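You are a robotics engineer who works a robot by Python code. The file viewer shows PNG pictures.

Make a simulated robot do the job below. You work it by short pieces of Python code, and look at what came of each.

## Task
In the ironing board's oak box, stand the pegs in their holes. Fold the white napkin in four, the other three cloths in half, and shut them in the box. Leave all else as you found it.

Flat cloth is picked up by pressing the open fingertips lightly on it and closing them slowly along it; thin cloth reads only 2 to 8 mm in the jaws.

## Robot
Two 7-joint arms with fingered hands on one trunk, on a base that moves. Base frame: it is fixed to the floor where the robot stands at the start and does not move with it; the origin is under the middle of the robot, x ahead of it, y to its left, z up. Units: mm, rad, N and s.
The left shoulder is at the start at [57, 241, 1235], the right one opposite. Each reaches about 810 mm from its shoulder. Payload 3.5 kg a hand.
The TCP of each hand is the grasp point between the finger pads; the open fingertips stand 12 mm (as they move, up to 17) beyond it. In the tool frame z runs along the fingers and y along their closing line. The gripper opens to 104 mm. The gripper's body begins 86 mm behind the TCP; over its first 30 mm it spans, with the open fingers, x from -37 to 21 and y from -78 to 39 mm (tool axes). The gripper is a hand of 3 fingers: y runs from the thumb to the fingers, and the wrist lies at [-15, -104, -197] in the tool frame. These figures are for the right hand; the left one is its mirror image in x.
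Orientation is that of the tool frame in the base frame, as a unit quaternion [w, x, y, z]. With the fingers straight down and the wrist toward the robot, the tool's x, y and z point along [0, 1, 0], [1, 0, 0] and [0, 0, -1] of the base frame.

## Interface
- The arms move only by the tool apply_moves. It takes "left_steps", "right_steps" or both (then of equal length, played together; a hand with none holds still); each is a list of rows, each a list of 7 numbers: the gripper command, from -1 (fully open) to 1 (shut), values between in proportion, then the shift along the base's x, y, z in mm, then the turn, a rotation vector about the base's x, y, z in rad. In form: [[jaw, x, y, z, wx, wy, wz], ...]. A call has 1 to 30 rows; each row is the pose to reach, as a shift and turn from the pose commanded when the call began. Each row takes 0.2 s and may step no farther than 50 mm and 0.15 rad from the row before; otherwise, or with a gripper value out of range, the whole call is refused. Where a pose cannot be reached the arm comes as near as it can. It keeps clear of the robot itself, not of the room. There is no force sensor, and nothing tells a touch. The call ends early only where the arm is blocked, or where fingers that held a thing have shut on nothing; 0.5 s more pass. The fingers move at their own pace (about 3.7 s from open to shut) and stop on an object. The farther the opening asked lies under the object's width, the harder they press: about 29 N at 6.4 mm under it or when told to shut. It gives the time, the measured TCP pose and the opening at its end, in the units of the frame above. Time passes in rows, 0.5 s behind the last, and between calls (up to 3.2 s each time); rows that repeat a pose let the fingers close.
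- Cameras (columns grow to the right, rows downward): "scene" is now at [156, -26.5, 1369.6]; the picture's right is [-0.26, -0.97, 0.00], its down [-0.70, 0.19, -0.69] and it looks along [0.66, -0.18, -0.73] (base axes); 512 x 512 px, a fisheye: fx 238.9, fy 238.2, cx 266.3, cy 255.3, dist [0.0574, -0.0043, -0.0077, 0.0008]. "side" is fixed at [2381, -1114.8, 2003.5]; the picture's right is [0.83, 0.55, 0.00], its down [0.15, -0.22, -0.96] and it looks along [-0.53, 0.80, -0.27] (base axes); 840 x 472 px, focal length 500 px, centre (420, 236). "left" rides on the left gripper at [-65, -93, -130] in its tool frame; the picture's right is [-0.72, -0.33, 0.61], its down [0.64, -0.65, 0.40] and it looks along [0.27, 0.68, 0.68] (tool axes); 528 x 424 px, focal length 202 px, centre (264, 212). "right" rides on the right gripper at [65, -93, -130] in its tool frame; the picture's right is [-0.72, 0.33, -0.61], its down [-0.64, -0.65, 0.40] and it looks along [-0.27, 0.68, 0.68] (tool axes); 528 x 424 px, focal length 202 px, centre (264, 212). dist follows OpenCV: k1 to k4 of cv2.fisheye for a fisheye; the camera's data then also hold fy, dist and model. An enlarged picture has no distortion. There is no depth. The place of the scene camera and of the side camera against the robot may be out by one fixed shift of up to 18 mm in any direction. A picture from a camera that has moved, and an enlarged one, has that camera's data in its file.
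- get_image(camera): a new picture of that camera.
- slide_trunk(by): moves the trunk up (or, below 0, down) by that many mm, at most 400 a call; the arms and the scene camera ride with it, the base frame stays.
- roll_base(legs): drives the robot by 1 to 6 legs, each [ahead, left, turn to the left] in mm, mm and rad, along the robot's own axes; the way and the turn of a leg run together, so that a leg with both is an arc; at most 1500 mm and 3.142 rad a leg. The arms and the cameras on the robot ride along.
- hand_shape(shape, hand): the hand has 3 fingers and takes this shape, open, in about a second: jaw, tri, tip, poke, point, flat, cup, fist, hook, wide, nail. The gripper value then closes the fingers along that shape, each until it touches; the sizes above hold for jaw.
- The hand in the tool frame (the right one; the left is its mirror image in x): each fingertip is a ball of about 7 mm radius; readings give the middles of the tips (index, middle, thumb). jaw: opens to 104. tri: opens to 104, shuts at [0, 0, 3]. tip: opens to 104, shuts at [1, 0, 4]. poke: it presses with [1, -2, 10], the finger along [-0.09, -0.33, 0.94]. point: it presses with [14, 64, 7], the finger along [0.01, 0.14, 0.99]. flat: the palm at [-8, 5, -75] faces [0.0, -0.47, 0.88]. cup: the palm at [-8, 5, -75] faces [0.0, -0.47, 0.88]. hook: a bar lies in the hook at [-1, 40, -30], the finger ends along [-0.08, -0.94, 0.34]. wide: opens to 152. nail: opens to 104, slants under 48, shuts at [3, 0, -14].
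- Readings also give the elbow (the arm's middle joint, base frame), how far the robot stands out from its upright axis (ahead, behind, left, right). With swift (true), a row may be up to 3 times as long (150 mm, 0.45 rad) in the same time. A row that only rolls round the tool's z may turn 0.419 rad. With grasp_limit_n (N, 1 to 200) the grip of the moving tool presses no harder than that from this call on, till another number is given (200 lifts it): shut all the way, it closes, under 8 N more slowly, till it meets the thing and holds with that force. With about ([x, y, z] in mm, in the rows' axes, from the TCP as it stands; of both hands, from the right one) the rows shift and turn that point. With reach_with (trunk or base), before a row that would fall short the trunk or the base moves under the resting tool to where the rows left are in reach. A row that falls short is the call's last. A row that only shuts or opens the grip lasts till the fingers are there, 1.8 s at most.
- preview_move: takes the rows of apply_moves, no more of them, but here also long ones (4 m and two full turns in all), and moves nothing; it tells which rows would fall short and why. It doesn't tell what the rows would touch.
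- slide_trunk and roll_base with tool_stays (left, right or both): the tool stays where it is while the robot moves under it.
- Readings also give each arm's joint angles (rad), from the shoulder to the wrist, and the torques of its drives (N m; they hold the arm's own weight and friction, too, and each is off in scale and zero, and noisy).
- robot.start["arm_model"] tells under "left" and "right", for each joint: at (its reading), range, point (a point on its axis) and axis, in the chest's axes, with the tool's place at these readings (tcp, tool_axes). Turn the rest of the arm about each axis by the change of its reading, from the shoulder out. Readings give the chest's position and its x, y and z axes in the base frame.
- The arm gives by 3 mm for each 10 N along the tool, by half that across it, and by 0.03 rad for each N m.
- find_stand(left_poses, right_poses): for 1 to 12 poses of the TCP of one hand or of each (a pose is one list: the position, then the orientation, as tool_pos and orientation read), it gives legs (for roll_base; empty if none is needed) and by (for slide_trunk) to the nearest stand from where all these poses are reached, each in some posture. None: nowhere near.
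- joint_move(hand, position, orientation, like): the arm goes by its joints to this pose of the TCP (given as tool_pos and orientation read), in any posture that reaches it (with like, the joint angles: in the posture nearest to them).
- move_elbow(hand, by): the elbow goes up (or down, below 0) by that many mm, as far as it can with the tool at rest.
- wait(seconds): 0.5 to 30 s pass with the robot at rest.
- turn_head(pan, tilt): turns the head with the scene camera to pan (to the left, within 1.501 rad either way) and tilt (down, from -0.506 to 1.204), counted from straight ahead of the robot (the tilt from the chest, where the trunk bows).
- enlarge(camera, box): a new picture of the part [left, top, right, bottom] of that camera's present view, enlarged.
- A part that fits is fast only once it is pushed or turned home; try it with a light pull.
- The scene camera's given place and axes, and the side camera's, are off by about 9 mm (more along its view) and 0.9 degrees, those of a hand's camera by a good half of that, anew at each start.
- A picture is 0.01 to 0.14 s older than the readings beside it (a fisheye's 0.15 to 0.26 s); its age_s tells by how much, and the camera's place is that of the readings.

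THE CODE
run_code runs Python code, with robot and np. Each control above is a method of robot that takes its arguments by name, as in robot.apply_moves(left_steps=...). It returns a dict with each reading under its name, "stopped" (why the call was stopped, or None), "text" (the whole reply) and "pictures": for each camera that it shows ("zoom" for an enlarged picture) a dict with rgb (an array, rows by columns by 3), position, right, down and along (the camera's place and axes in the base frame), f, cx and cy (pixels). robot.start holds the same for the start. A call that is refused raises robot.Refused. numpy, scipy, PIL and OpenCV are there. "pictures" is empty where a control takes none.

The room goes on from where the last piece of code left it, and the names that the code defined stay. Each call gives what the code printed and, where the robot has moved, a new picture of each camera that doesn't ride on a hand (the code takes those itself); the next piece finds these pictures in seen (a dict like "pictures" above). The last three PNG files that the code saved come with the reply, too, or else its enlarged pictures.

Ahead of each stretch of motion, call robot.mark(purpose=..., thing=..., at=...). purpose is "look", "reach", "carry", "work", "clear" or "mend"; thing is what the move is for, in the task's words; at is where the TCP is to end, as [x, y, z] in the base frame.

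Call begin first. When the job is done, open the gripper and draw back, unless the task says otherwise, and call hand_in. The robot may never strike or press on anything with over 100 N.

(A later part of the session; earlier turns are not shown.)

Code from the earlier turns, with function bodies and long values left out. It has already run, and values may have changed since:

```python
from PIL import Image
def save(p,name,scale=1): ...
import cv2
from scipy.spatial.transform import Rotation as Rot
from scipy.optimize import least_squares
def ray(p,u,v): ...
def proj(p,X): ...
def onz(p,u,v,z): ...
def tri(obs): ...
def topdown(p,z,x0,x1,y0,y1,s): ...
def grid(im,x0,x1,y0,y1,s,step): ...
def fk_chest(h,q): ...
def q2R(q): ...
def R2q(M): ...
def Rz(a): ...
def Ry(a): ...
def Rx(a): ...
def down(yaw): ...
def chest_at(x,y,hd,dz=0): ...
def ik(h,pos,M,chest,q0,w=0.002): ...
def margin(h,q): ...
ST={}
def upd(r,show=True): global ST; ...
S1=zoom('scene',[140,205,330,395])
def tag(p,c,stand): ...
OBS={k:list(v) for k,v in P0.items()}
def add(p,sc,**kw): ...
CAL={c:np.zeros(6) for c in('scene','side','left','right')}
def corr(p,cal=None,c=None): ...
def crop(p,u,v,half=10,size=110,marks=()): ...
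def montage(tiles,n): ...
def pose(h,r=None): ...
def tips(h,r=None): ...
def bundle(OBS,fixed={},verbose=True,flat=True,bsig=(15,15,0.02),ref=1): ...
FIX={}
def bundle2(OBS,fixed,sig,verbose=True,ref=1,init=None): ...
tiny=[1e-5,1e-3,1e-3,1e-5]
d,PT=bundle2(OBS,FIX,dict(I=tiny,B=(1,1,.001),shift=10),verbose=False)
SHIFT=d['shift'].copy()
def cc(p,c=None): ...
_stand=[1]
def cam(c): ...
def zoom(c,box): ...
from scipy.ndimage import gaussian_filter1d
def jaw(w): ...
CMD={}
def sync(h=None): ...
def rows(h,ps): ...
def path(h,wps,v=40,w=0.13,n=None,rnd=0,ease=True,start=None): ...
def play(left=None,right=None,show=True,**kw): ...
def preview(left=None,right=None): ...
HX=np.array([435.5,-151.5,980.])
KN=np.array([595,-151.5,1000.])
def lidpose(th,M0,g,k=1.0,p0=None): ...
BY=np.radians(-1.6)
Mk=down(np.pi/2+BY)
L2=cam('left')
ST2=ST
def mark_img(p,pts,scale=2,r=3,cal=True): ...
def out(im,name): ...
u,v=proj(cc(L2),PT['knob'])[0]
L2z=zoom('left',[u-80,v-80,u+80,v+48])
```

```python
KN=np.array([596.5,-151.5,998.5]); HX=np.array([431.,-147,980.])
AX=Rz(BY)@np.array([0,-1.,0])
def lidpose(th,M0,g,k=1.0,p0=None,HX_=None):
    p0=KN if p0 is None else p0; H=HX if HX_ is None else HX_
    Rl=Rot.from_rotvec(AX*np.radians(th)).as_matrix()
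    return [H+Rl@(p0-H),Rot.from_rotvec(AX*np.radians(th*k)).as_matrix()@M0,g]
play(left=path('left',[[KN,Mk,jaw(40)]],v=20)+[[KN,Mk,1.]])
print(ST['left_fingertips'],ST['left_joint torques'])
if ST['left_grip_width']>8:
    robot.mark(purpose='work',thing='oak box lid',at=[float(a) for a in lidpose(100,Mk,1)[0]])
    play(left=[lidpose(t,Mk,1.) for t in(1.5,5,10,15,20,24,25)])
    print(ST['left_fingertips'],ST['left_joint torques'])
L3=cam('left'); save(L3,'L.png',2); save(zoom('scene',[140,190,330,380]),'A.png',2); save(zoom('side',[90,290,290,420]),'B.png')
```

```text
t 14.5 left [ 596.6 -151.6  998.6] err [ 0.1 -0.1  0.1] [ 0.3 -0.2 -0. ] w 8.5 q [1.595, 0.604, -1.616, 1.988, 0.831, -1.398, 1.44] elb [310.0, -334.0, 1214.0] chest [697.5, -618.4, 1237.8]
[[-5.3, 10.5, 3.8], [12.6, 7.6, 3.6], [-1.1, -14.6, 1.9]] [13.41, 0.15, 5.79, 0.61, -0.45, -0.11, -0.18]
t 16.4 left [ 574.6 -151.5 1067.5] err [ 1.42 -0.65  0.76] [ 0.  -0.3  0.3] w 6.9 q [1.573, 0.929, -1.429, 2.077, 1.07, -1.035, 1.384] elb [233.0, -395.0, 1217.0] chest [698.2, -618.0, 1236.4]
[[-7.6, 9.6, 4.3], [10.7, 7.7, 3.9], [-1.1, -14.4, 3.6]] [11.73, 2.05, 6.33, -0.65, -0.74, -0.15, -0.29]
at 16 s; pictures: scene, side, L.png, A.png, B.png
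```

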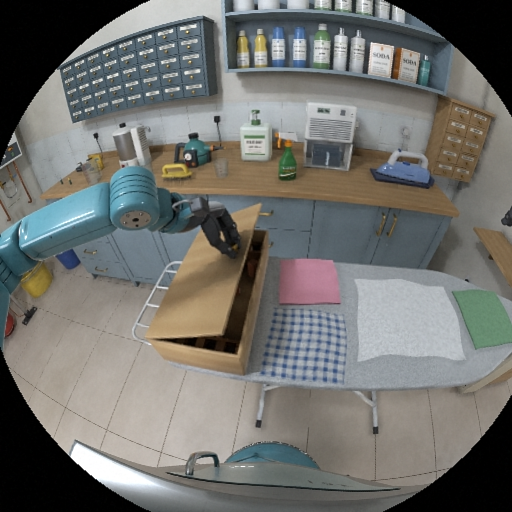

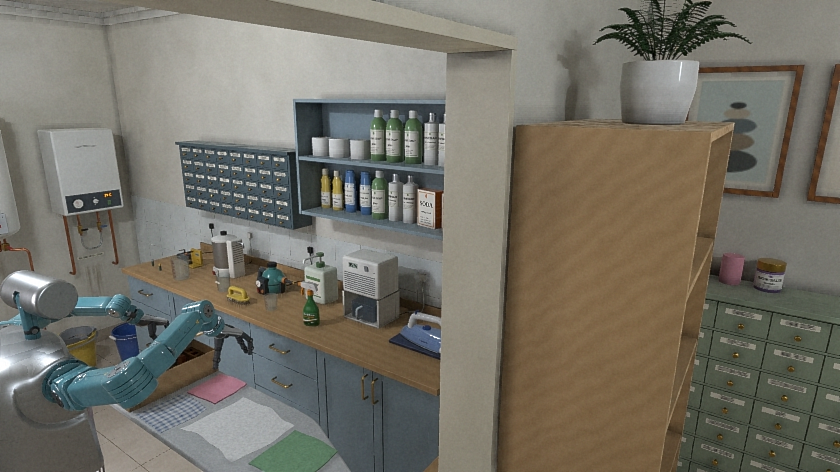

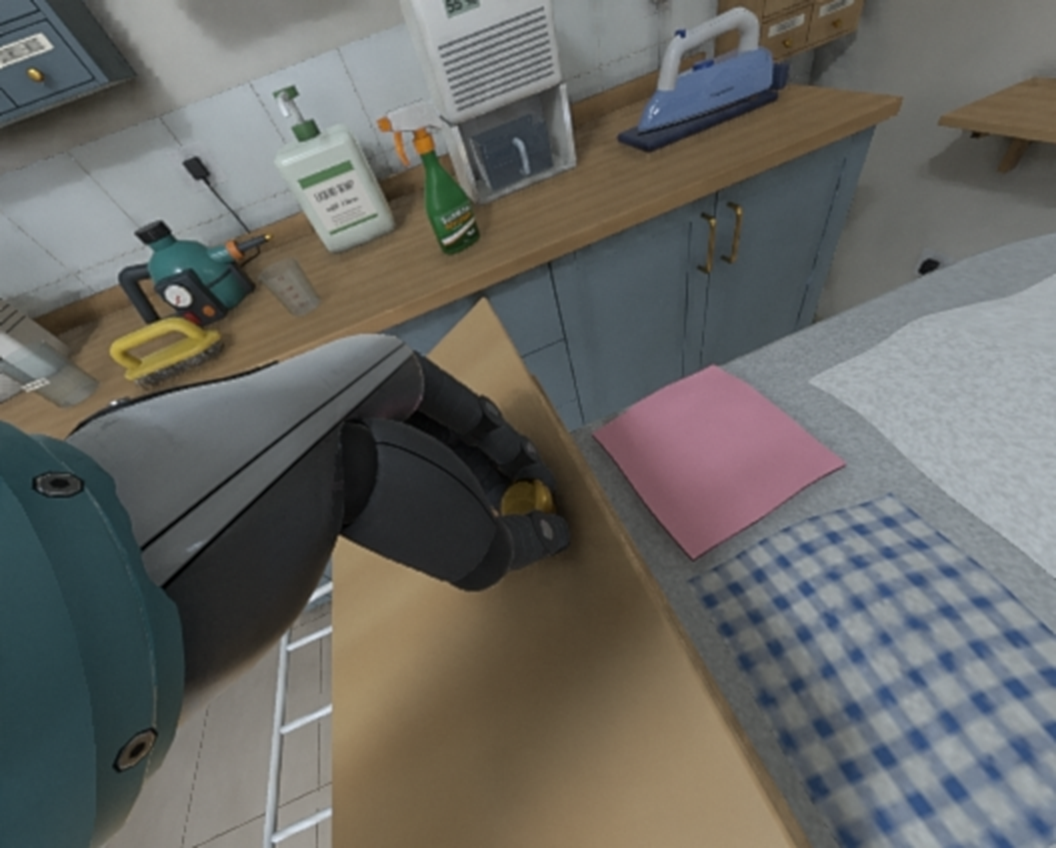

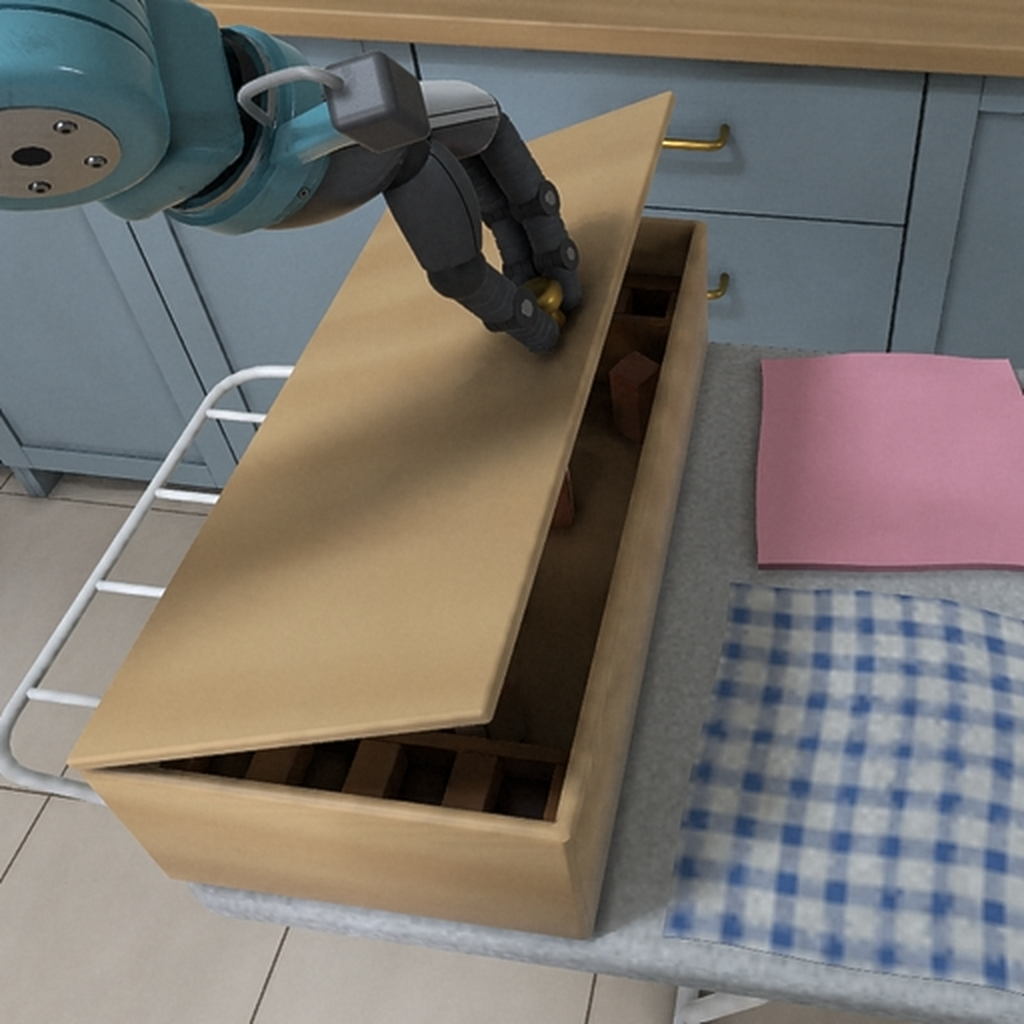

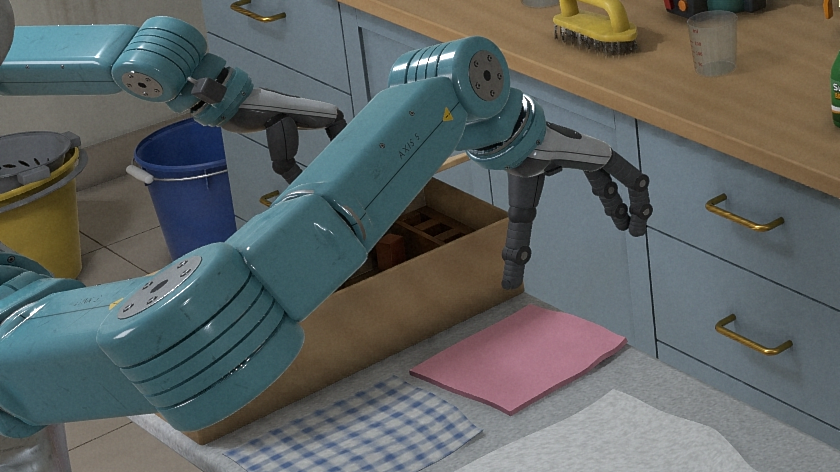

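```python
A3=zoom('scene',[140,190,330,380])
def onplane(p,u,v,pt,n):
    o,d=ray(p,u,v); return o+d*((np.array(pt)-o)@n)/(d@n)
for nm,uv0,uv1 in(('FR',(569,735),(492,714)),('NR',(85,666),(68,761)),('FL',(706,127),(671,92))):
    a=onplane(cc(S1),uv0[0]/2,uv0[1]/2,PT[nm],AX); b=onplane(cc(A3),uv1[0]/2,uv1[1]/2,PT[nm],AX); print(nm,PT[nm],a,b)
z=zoom('scene',[145,315,185,355]); save(z,'A.png',1.5)
z=zoom('scene',[215,300,265,350]); save(z,'B.png',1.5)
```

```text
FR [ 613.91 -336.6   984.11] [ 614.05 -336.61  983.86] [ 598.99 -336.19 1061.82]
NR [ 426.07 -330.67  983.67] [ 426.72 -330.69  984.81] [ 425.56 -330.66  983.88]
FL [625.    30.93 985.65] [625.02  30.93 985.43] [ 607.04   31.43 1062.96]
at 16 s; pictures: A.png, B.png
```

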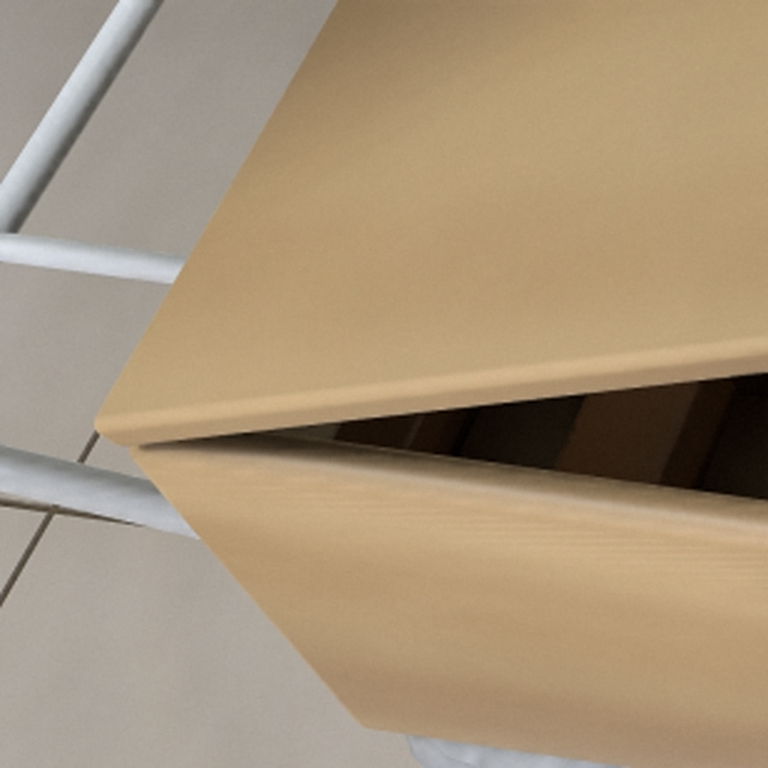

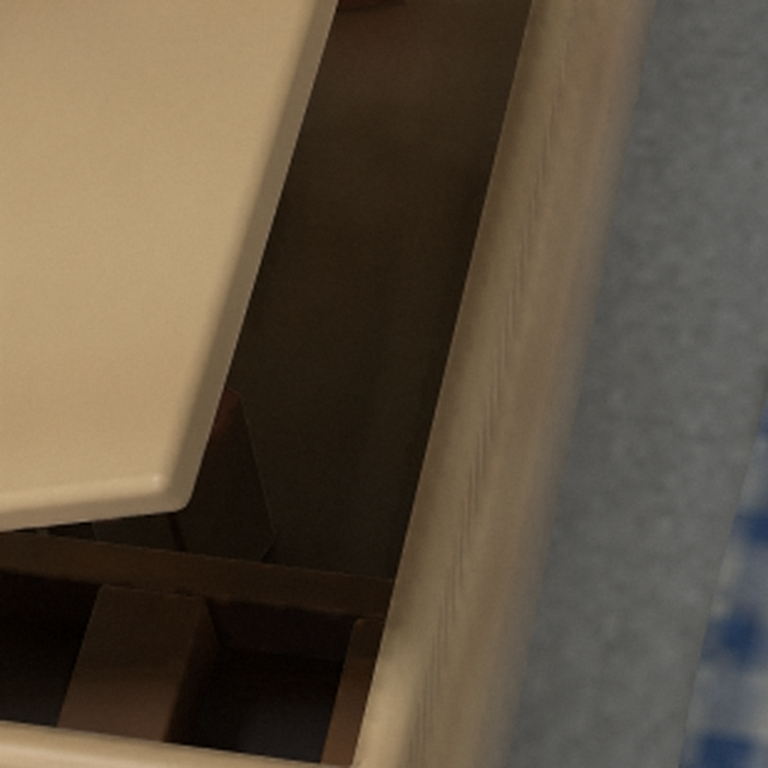

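```python
play(left=[lidpose(t,Mk,1.) for t in(28,34,41,48,55,62,69,76,83,89,93,95)])
print(ST['left_fingertips'],ST['left_joint torques'])
A4=zoom('scene',[110,170,330,390]); save(A4,'A.png',2); L4=cam('left'); save(L4,'L.png',1.5)
```

```text
t 19.2 left [ 397.4 -145.8 1146.7] err [-0.76  0.16  3.38] [-0.1 -0.4  0.5] w 7.6 q [0.49, 1.173, -0.422, 1.564, 2.887, -0.794, -0.026] elb [184.0, -525.0, 1126.0] chest [698.1, -618.0, 1236.4]
[[-7.6, 9.6, 4.3], [11.3, 7.8, 3.4], [-1.0, -14.7, 1.7]] [6.8, 8.88, 4.02, 1.38, -0.7, -0.34, -0.61]
at 19 s; pictures: scene, side, A.png, L.png
```

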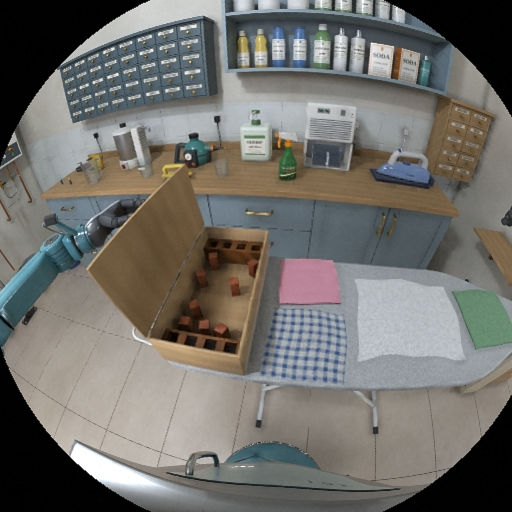

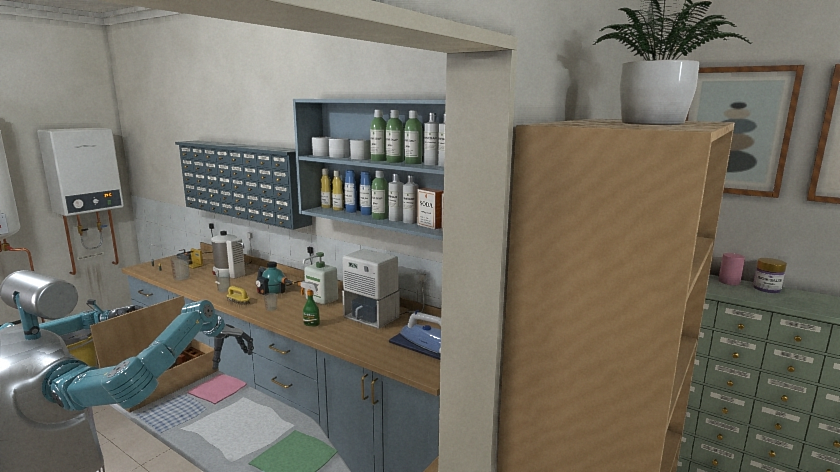

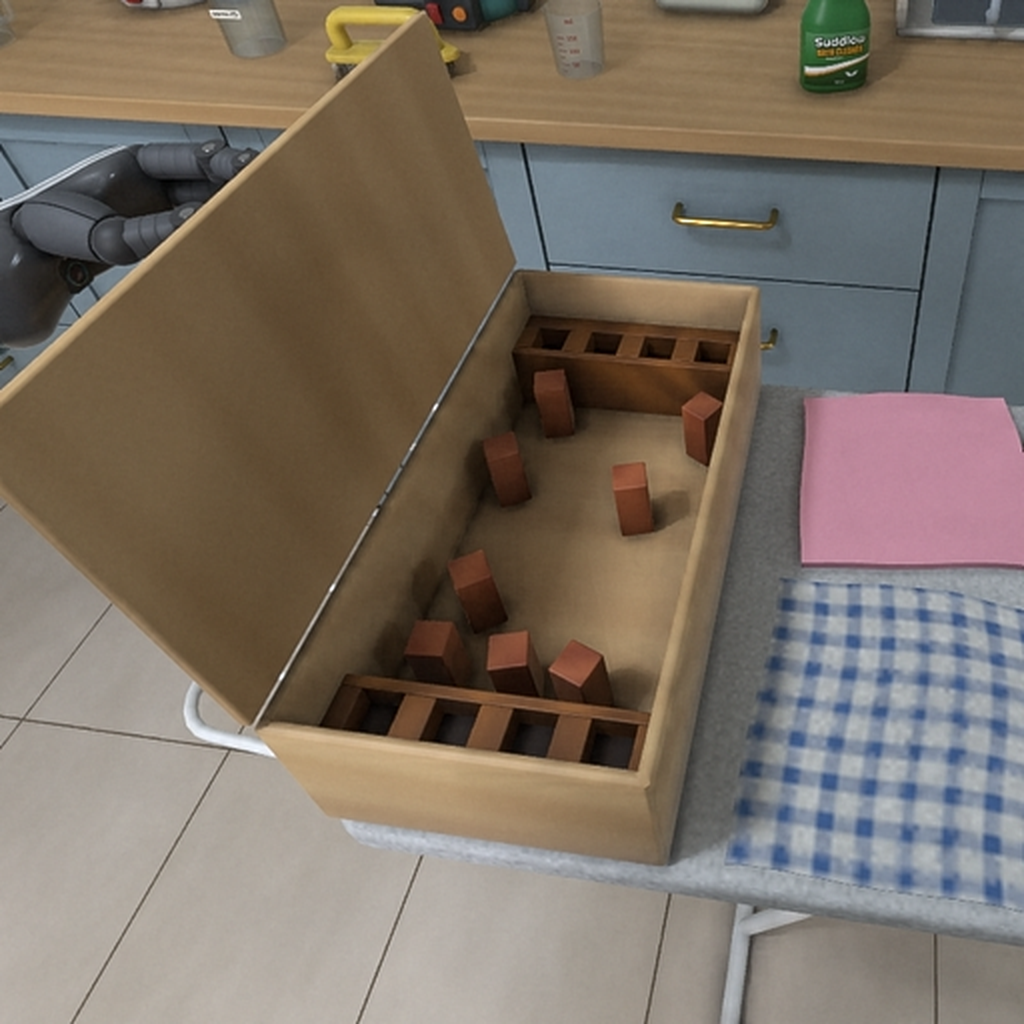

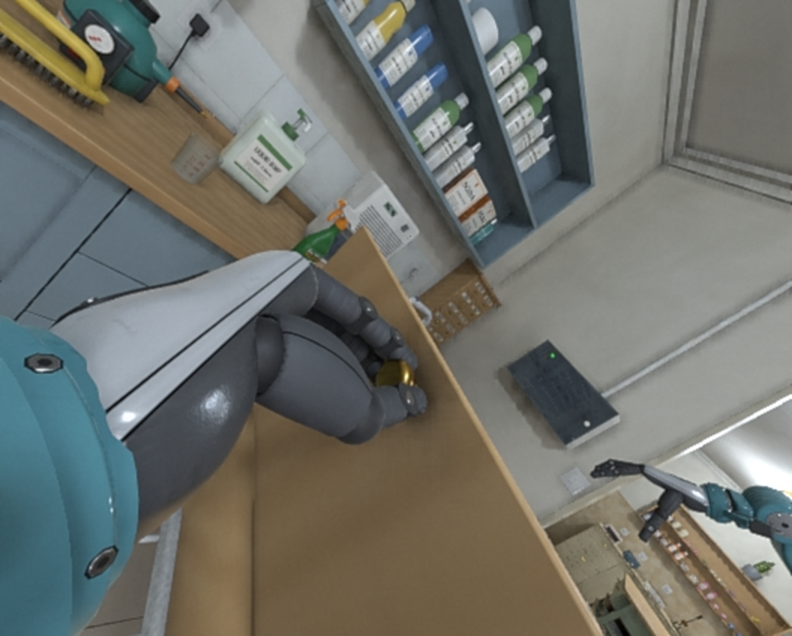

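```python
def lid2(th,g=1.):
    p,M,_=lidpose(th,Mk,g,p0=KN+[3.5,0,0]); return [p,lidpose(95+(th-95)*0.5,Mk,g)[1],g]
r=play(left=[lid2(t) for t in(97.5,100,102)])
print(ST['left_joint torques'])
e=pose('left')[0]-CMD['left'][0]
if e[0]<1.5:
    r=play(left=[lid2(t) for t in(104,106,107)]); print(ST['left_joint torques'])
    e=pose('left')[0]-CMD['left'][0]
A4=zoom('scene',[110,170,330,390]); save(A4,'A.png',2)
```

```text
t 20.2 left [ 379.7 -145.1 1143.4] err [1.92 0.19 1.88] [-0.1 -0.3  0.5] w 7.4 q [0.426, 1.093, -0.298, 1.485, 2.827, -0.881, 0.021] elb [194.0, -525.0, 1105.0] chest [698.4, -618.4, 1237.6]
[7.24, 10.0, 5.41, 1.01, 0.04, -0.13, -0.54]
at 20 s; pictures: scene, side, A.png
```

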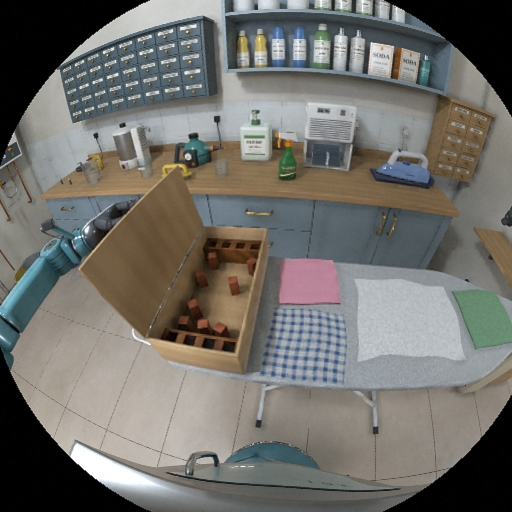

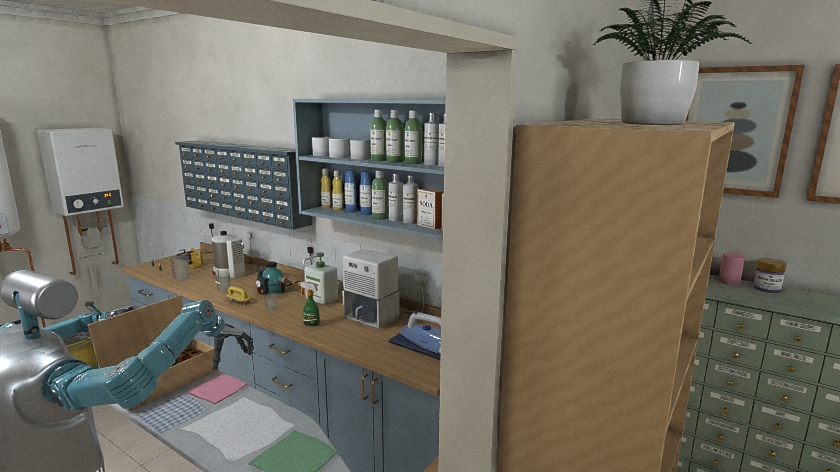

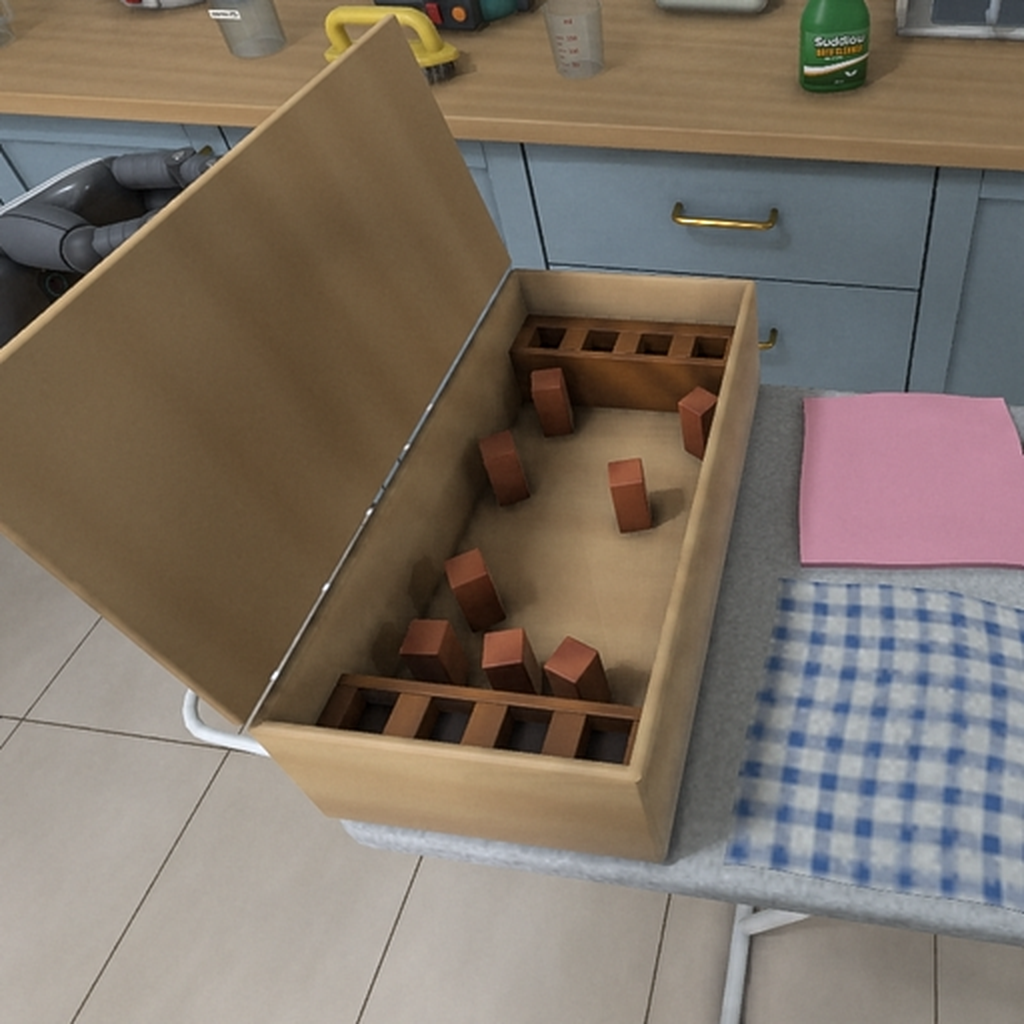

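```python
robot.mark(purpose='clear',thing='oak box lid',at=[340,-145,1165])
p1,M1,_=lid2(99.3); p1=p1+[0,0,1.5]
play(left=[[p1,M1,1.],[p1,M1,1.],[p1,M1,jaw(46)]])
print(ST['left_fingertips'])
if ST['left_grip_width']>32:
    play(left=path('left',[[p1+[-40,0,3],M1,jaw(46)]],v=20))
A5=zoom('scene',[110,170,330,390]); save(A5,'A.png',2)
```

```text
t 22.0 left [ 385.4 -145.9 1145.4] err [-0.05 -0.39  0.05] [ 0.3 -0.1 -0. ] w 45.5 q [0.438, 1.103, -0.307, 1.508, 2.806, -0.869, 0.028] elb [192.0, -525.0, 1109.0] chest [697.8, -618.0, 1237.5]
[[-5.3, 30.6, 3.3], [10.3, 31.2, 4.5], [0.4, -30.8, 2.8]]
t 23.2 left [ 345.2 -145.7 1148.5] err [-0.25 -0.19  0.15] [ 0.3 -0.1 -0. ] w 46.2 q [0.429, 1.009, -0.11, 1.368, 2.615, -1.054, 0.159] elb [204.0, -518.0, 1089.0] chest [697.8, -617.9, 1237.0]
at 23 s; pictures: scene, side, A.png
```

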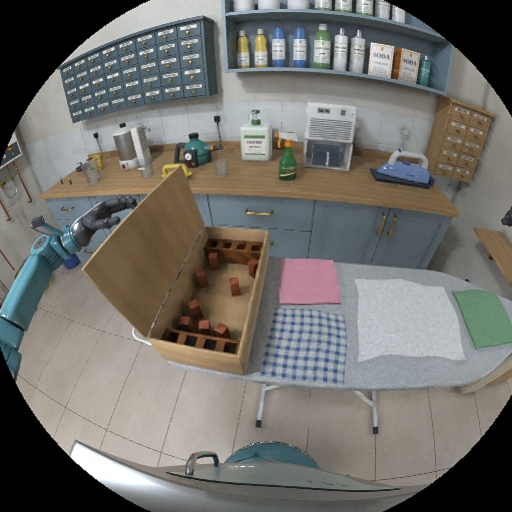

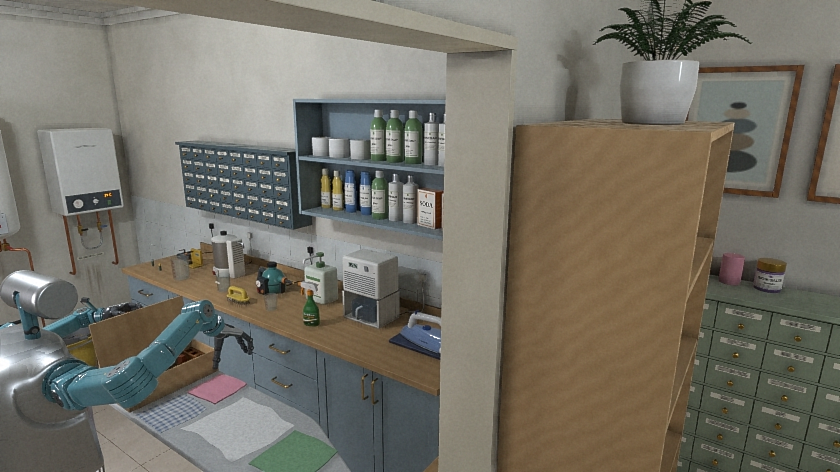

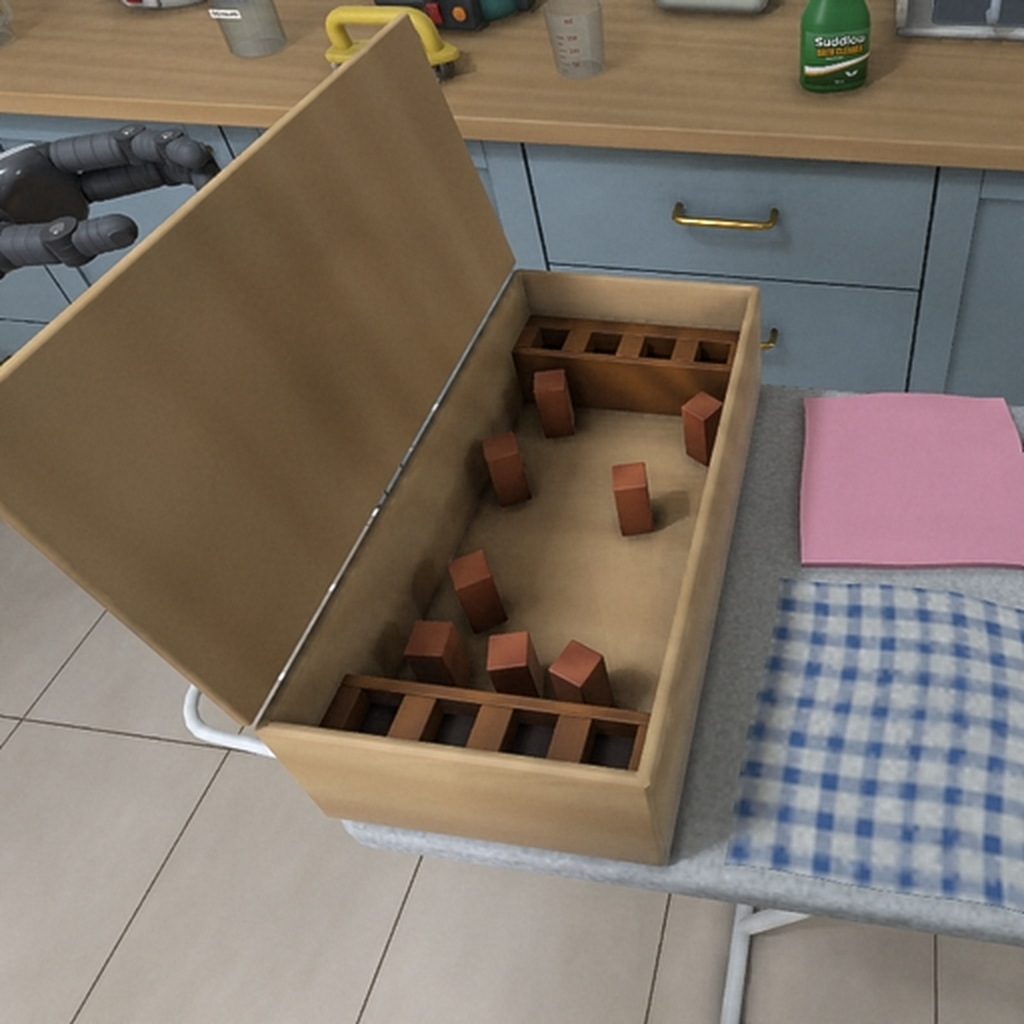

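```python
ZF=zoom('scene',[188,226,273,311]); ZN=zoom('scene',[160,283,245,368])
def gam(p,g=0.65):
    q=dict(p); q['rgb']=(255*(np.asarray(p['rgb'])/255.)**g).astype(np.uint8); return q
save(gam(ZF),'A.png',2); save(gam(ZN),'B.png',2); print(ZF['f'],ZN['f'])
R5=cam('right'); save(gam(zoom('side',[110,330,230,400])),'C.png')
```

```text
1375.8 1218.9
at 23 s; pictures: A.png, B.png, C.png
```

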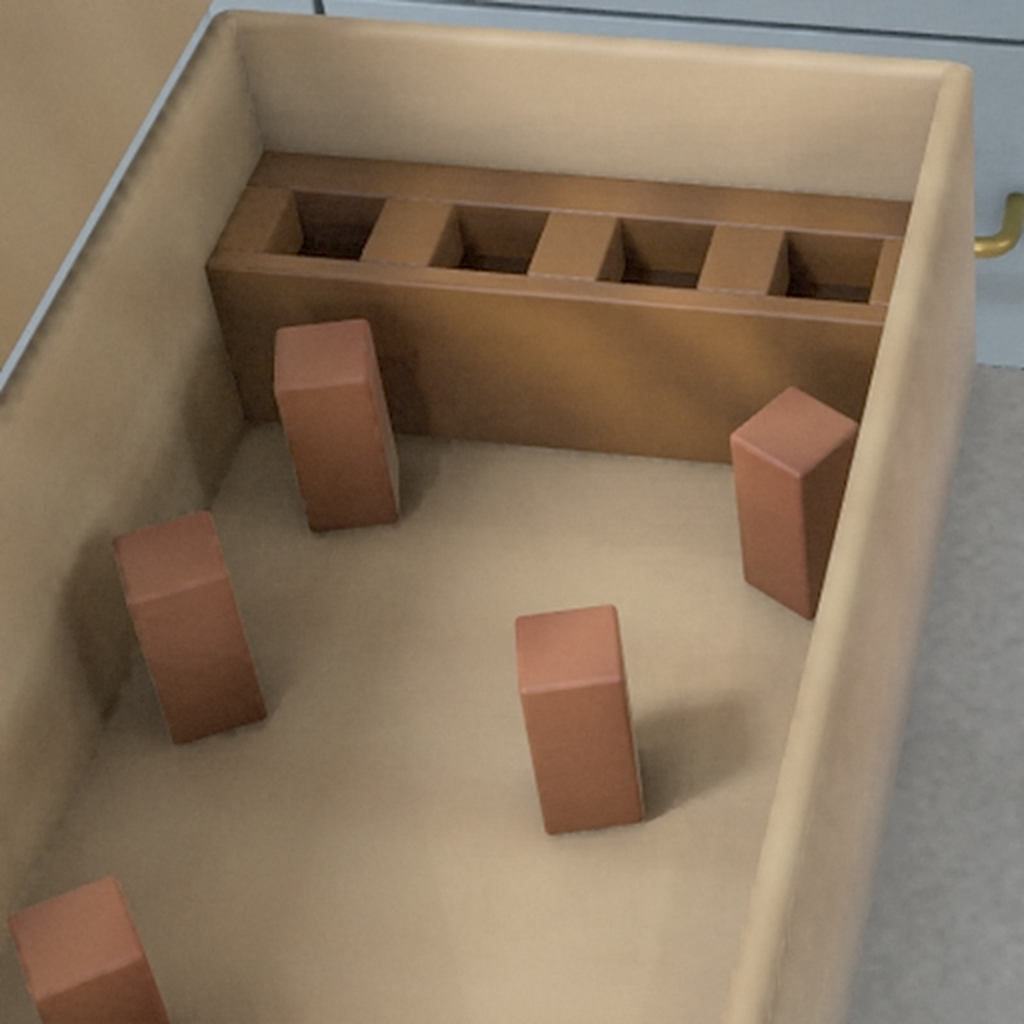

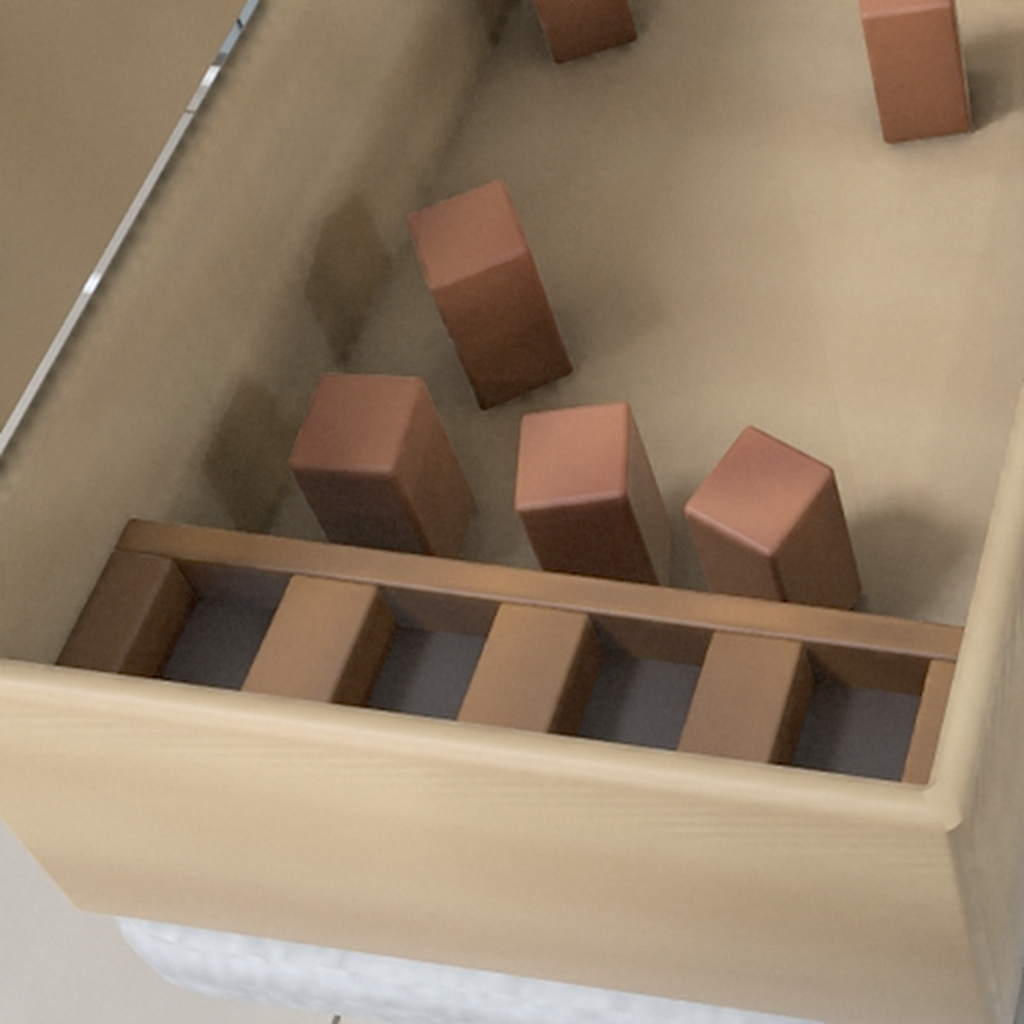

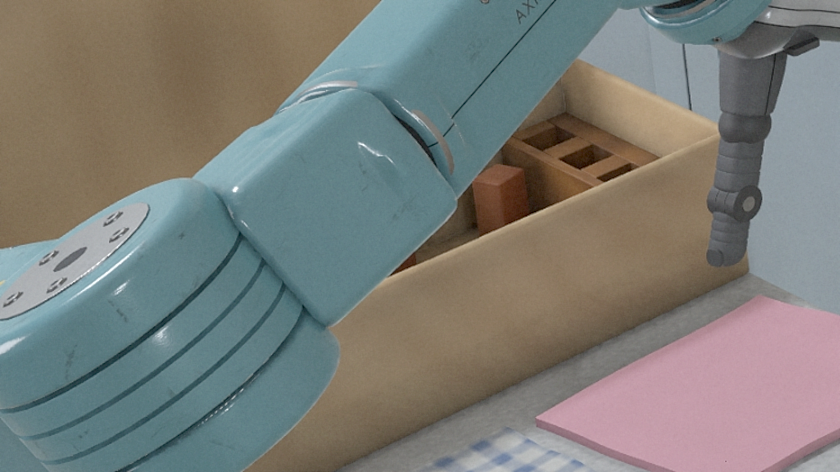

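```python
zf=886.5
def height(p,top,bot,zb):
    b=onz(p,*bot,zb); o,d=ray(p,*top); t=((b-o)[:2]@d[:2])/(d[:2]@d[:2]); return (o+t*d)[2]-zb,np.linalg.norm((o+t*d-b)[:2])
F=cc(ZF);N=cc(ZN); h2=lambda a:(a[0]/2,a[1]/2)
for p,t,b in[(F,(276,392),(310,532)),(F,(376,378),(399,521)),(F,(799,474),(811,619)),(F,(731,437),(745,578)),(F,(130,602),(174,744)),(F,(227,574),(266,717)),(F,(521,692),(549,835)),(F,(625,680),(643,821)),(N,(433,291),(483,409)),(N,(529,249),(572,371)),(F,(207,265),(246,421))]:
    print(np.array(height(p,h2(t),h2(b),zf)))
PEGPX={'A':(F,[(277,328),(369,319),(376,378),(276,392)]),'B':(F,[(793,387),(858,426),(799,474),(731,437)]),'C':(F,[(114,538),(209,511),(227,574),(130,602)]),'D':(F,[(516,617),(617,604),(625,680),(521,692)]),
'E':(N,[(408,217),(502,179),(529,249),(433,291)]),'F':(N,[(324,374),(421,377),(392,473),(289,464)]),'G':(N,[(522,416),(628,402),(628,497),(515,511)]),'H':(N,[(751,425),(834,470),(773,554),(685,508)])}
def sq(p,px,z,s=2):
    Q=np.array([onz(p,u/s,v/s,z) for u,v in px]); e=np.roll(Q,-1,0)-Q
    a=np.angle(np.sum(np.exp(4j*np.arctan2(e[:,1],e[:,0]))))/4
    return Q.mean(0),np.degrees(a),np.linalg.norm(e,axis=1)
for k,(p,px) in PEGPX.items(): print(k,*sq(p,px,zf+50))
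for px in([(294,191),(386,198),(359,260),(265,253)],[(456,205),(549,212),(527,274),(428,266)],[(620,218),(715,225),(697,287),(597,280)],[(786,231),(883,238),(870,303),(768,295)]): print('hole',*sq(F,px,zf+55))
for uv in[(207,265),(264,151),(883,322),(908,202)]: print(onz(F,*h2(uv),zf+55))
for uv in[(131,519),(963,628),(174,558),(293,575),(379,586),(501,603),(589,614),(713,631),(803,643),(931,659)]: print(onz(N,*h2(uv),zf+55))
print('hole depth',height(N,h2((379,586)),h2((396,627)),zf+40),height(N,h2((589,614)),h2((603,655)),zf+40),height(N,h2((803,643)),h2((815,683)),zf+40))
print('rim',[onz(F,*h2(uv),978) for uv in[(238,27),(938,80),(970,66),(218,12)]],[onz(N,*h2(uv),978) for uv in[(928,785),(957,822),(0,659)]])
```

```text
[47.37  0.13]
[47.88  1.71]
[48.83  0.42]
[47.57  0.21]
[47.95  0.28]
[48.25  0.25]
[48.58  0.43]
[47.65  0.43]
[46.8   0.22]
[47.72  0.2 ]
[52.72  0.34]
A [479.77 -41.52 936.5 ] 16.67690166916543 [21.7  21.16 23.02 22.45]
B [594.15 -56.36 936.5 ] -32.987151480409516 [20.23 19.93 19.98 21.15]
C [ 463.95 -108.23  936.5 ] 28.46775732219577 [20.96 20.52 20.93 20.46]
D [ 556.62 -125.65  936.5 ] 15.345068592428671 [21.53 21.54 21.57 21.08]
E [ 477.55 -206.9   936.5 ] 34.964954323852076 [20.85 21.   20.97 21.52]
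F [ 470.55 -253.48  936.5 ] 3.0512641935936036 [20.3  21.78 21.33 20.55]
G [ 516.88 -256.49  936.5 ] 15.006841789541088 [21.23 21.56 21.94 21.25]
H [ 556.15 -259.66  936.5 ] -22.43935731605247 [20.71 20.31 21.15 20.93]
hole [469.63  -1.22 941.5 ] -0.986975545128999 [23.62 23.64 23.51 23.78]
hole [511.04  -2.51 941.5 ] -1.5568560265592903 [23.55 23.32 24.49 23.22]
hole [552.62  -3.53 941.5 ] -1.1879856001864437 [23.73 23.05 24.33 23.28]
hole [594.23  -4.83 941.5 ] -0.9678514548193132 [23.9  23.82 24.52 23.69]
[444.97 -18.56 941.5 ]
[445.88  25.74 941.5 ]
[610.23 -23.32 941.5 ]
[610.77  21.02 941.5 ]
[ 437.1  -281.37  941.5 ]
[ 602.51 -286.44  941.5 ]
[ 448.97 -288.31  941.5 ]
[ 473.19 -289.28  941.5 ]
[ 490.41 -289.73  941.5 ]
[ 514.69 -290.63  941.5 ]
[ 531.94 -291.03  941.5 ]
[ 556.1  -291.87  941.5 ]
[ 573.43 -292.42  941.5 ]
[ 597.78 -292.98  941.5 ]
hole depth (np.float64(15.439183665688915), np.float64(0.63415747331096)) (np.float64(15.859939212072732), np.float64(0.4088784449043258)) (np.float64(16.06900808117257), np.float64(0.11969398565483773))
rim [array([445.3 ,  28.55, 978.  ]), array([618.54,  23.14, 978.  ]), array([625.55,  29.34, 978.  ]), array([438.49,  34.19, 978.  ])] [array([ 608.82, -331.2 ,  978.  ]), array([ 614.69, -336.57,  978.  ]), array([ 447.  , -326.69,  978.  ])]
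at 23 s; pictures: none, as the robot has not moved
```

```python
def totool(h,r,X):
    t,M=pose(h,r); return (np.array(X)-t)@M
t,M=pose('left',ST2)
for nm,uv,x in[('DIP',(322,190),-14),('PIP',(208,85),-15),('thIP',(475,680),-9),('idx tip',(360,303),-5.4),('mid tip',(278,363),10.9)]:
    print(nm,totool('left',ST2,onplane(cc(L2z),uv[0]/2,uv[1]/2,t+M[:,0]*x,M[:,0])))
zs=zoom('side',[190,310,270,365]); save(gam(zs),'A.png',1.3)
zl=zoom('scene',[65,170,155,260]); save(gam(zl),'B.png',2)
im=gam(A3)['rgb'][0:200,60:330]; out(cv2.resize(im,None,fx=4,fy=4,interpolation=cv2.INTER_CUBIC),'C.png')
```

```text
DIP [-14.    36.05 -11.78]
PIP [-15.    42.98 -33.96]
thIP [ -9.   -40.27 -18.64]
idx tip [-5.4  27.96  2.93]
mid tip [10.9  29.04  2.35]
at 23 s; pictures: A.png, B.png, C.png
```

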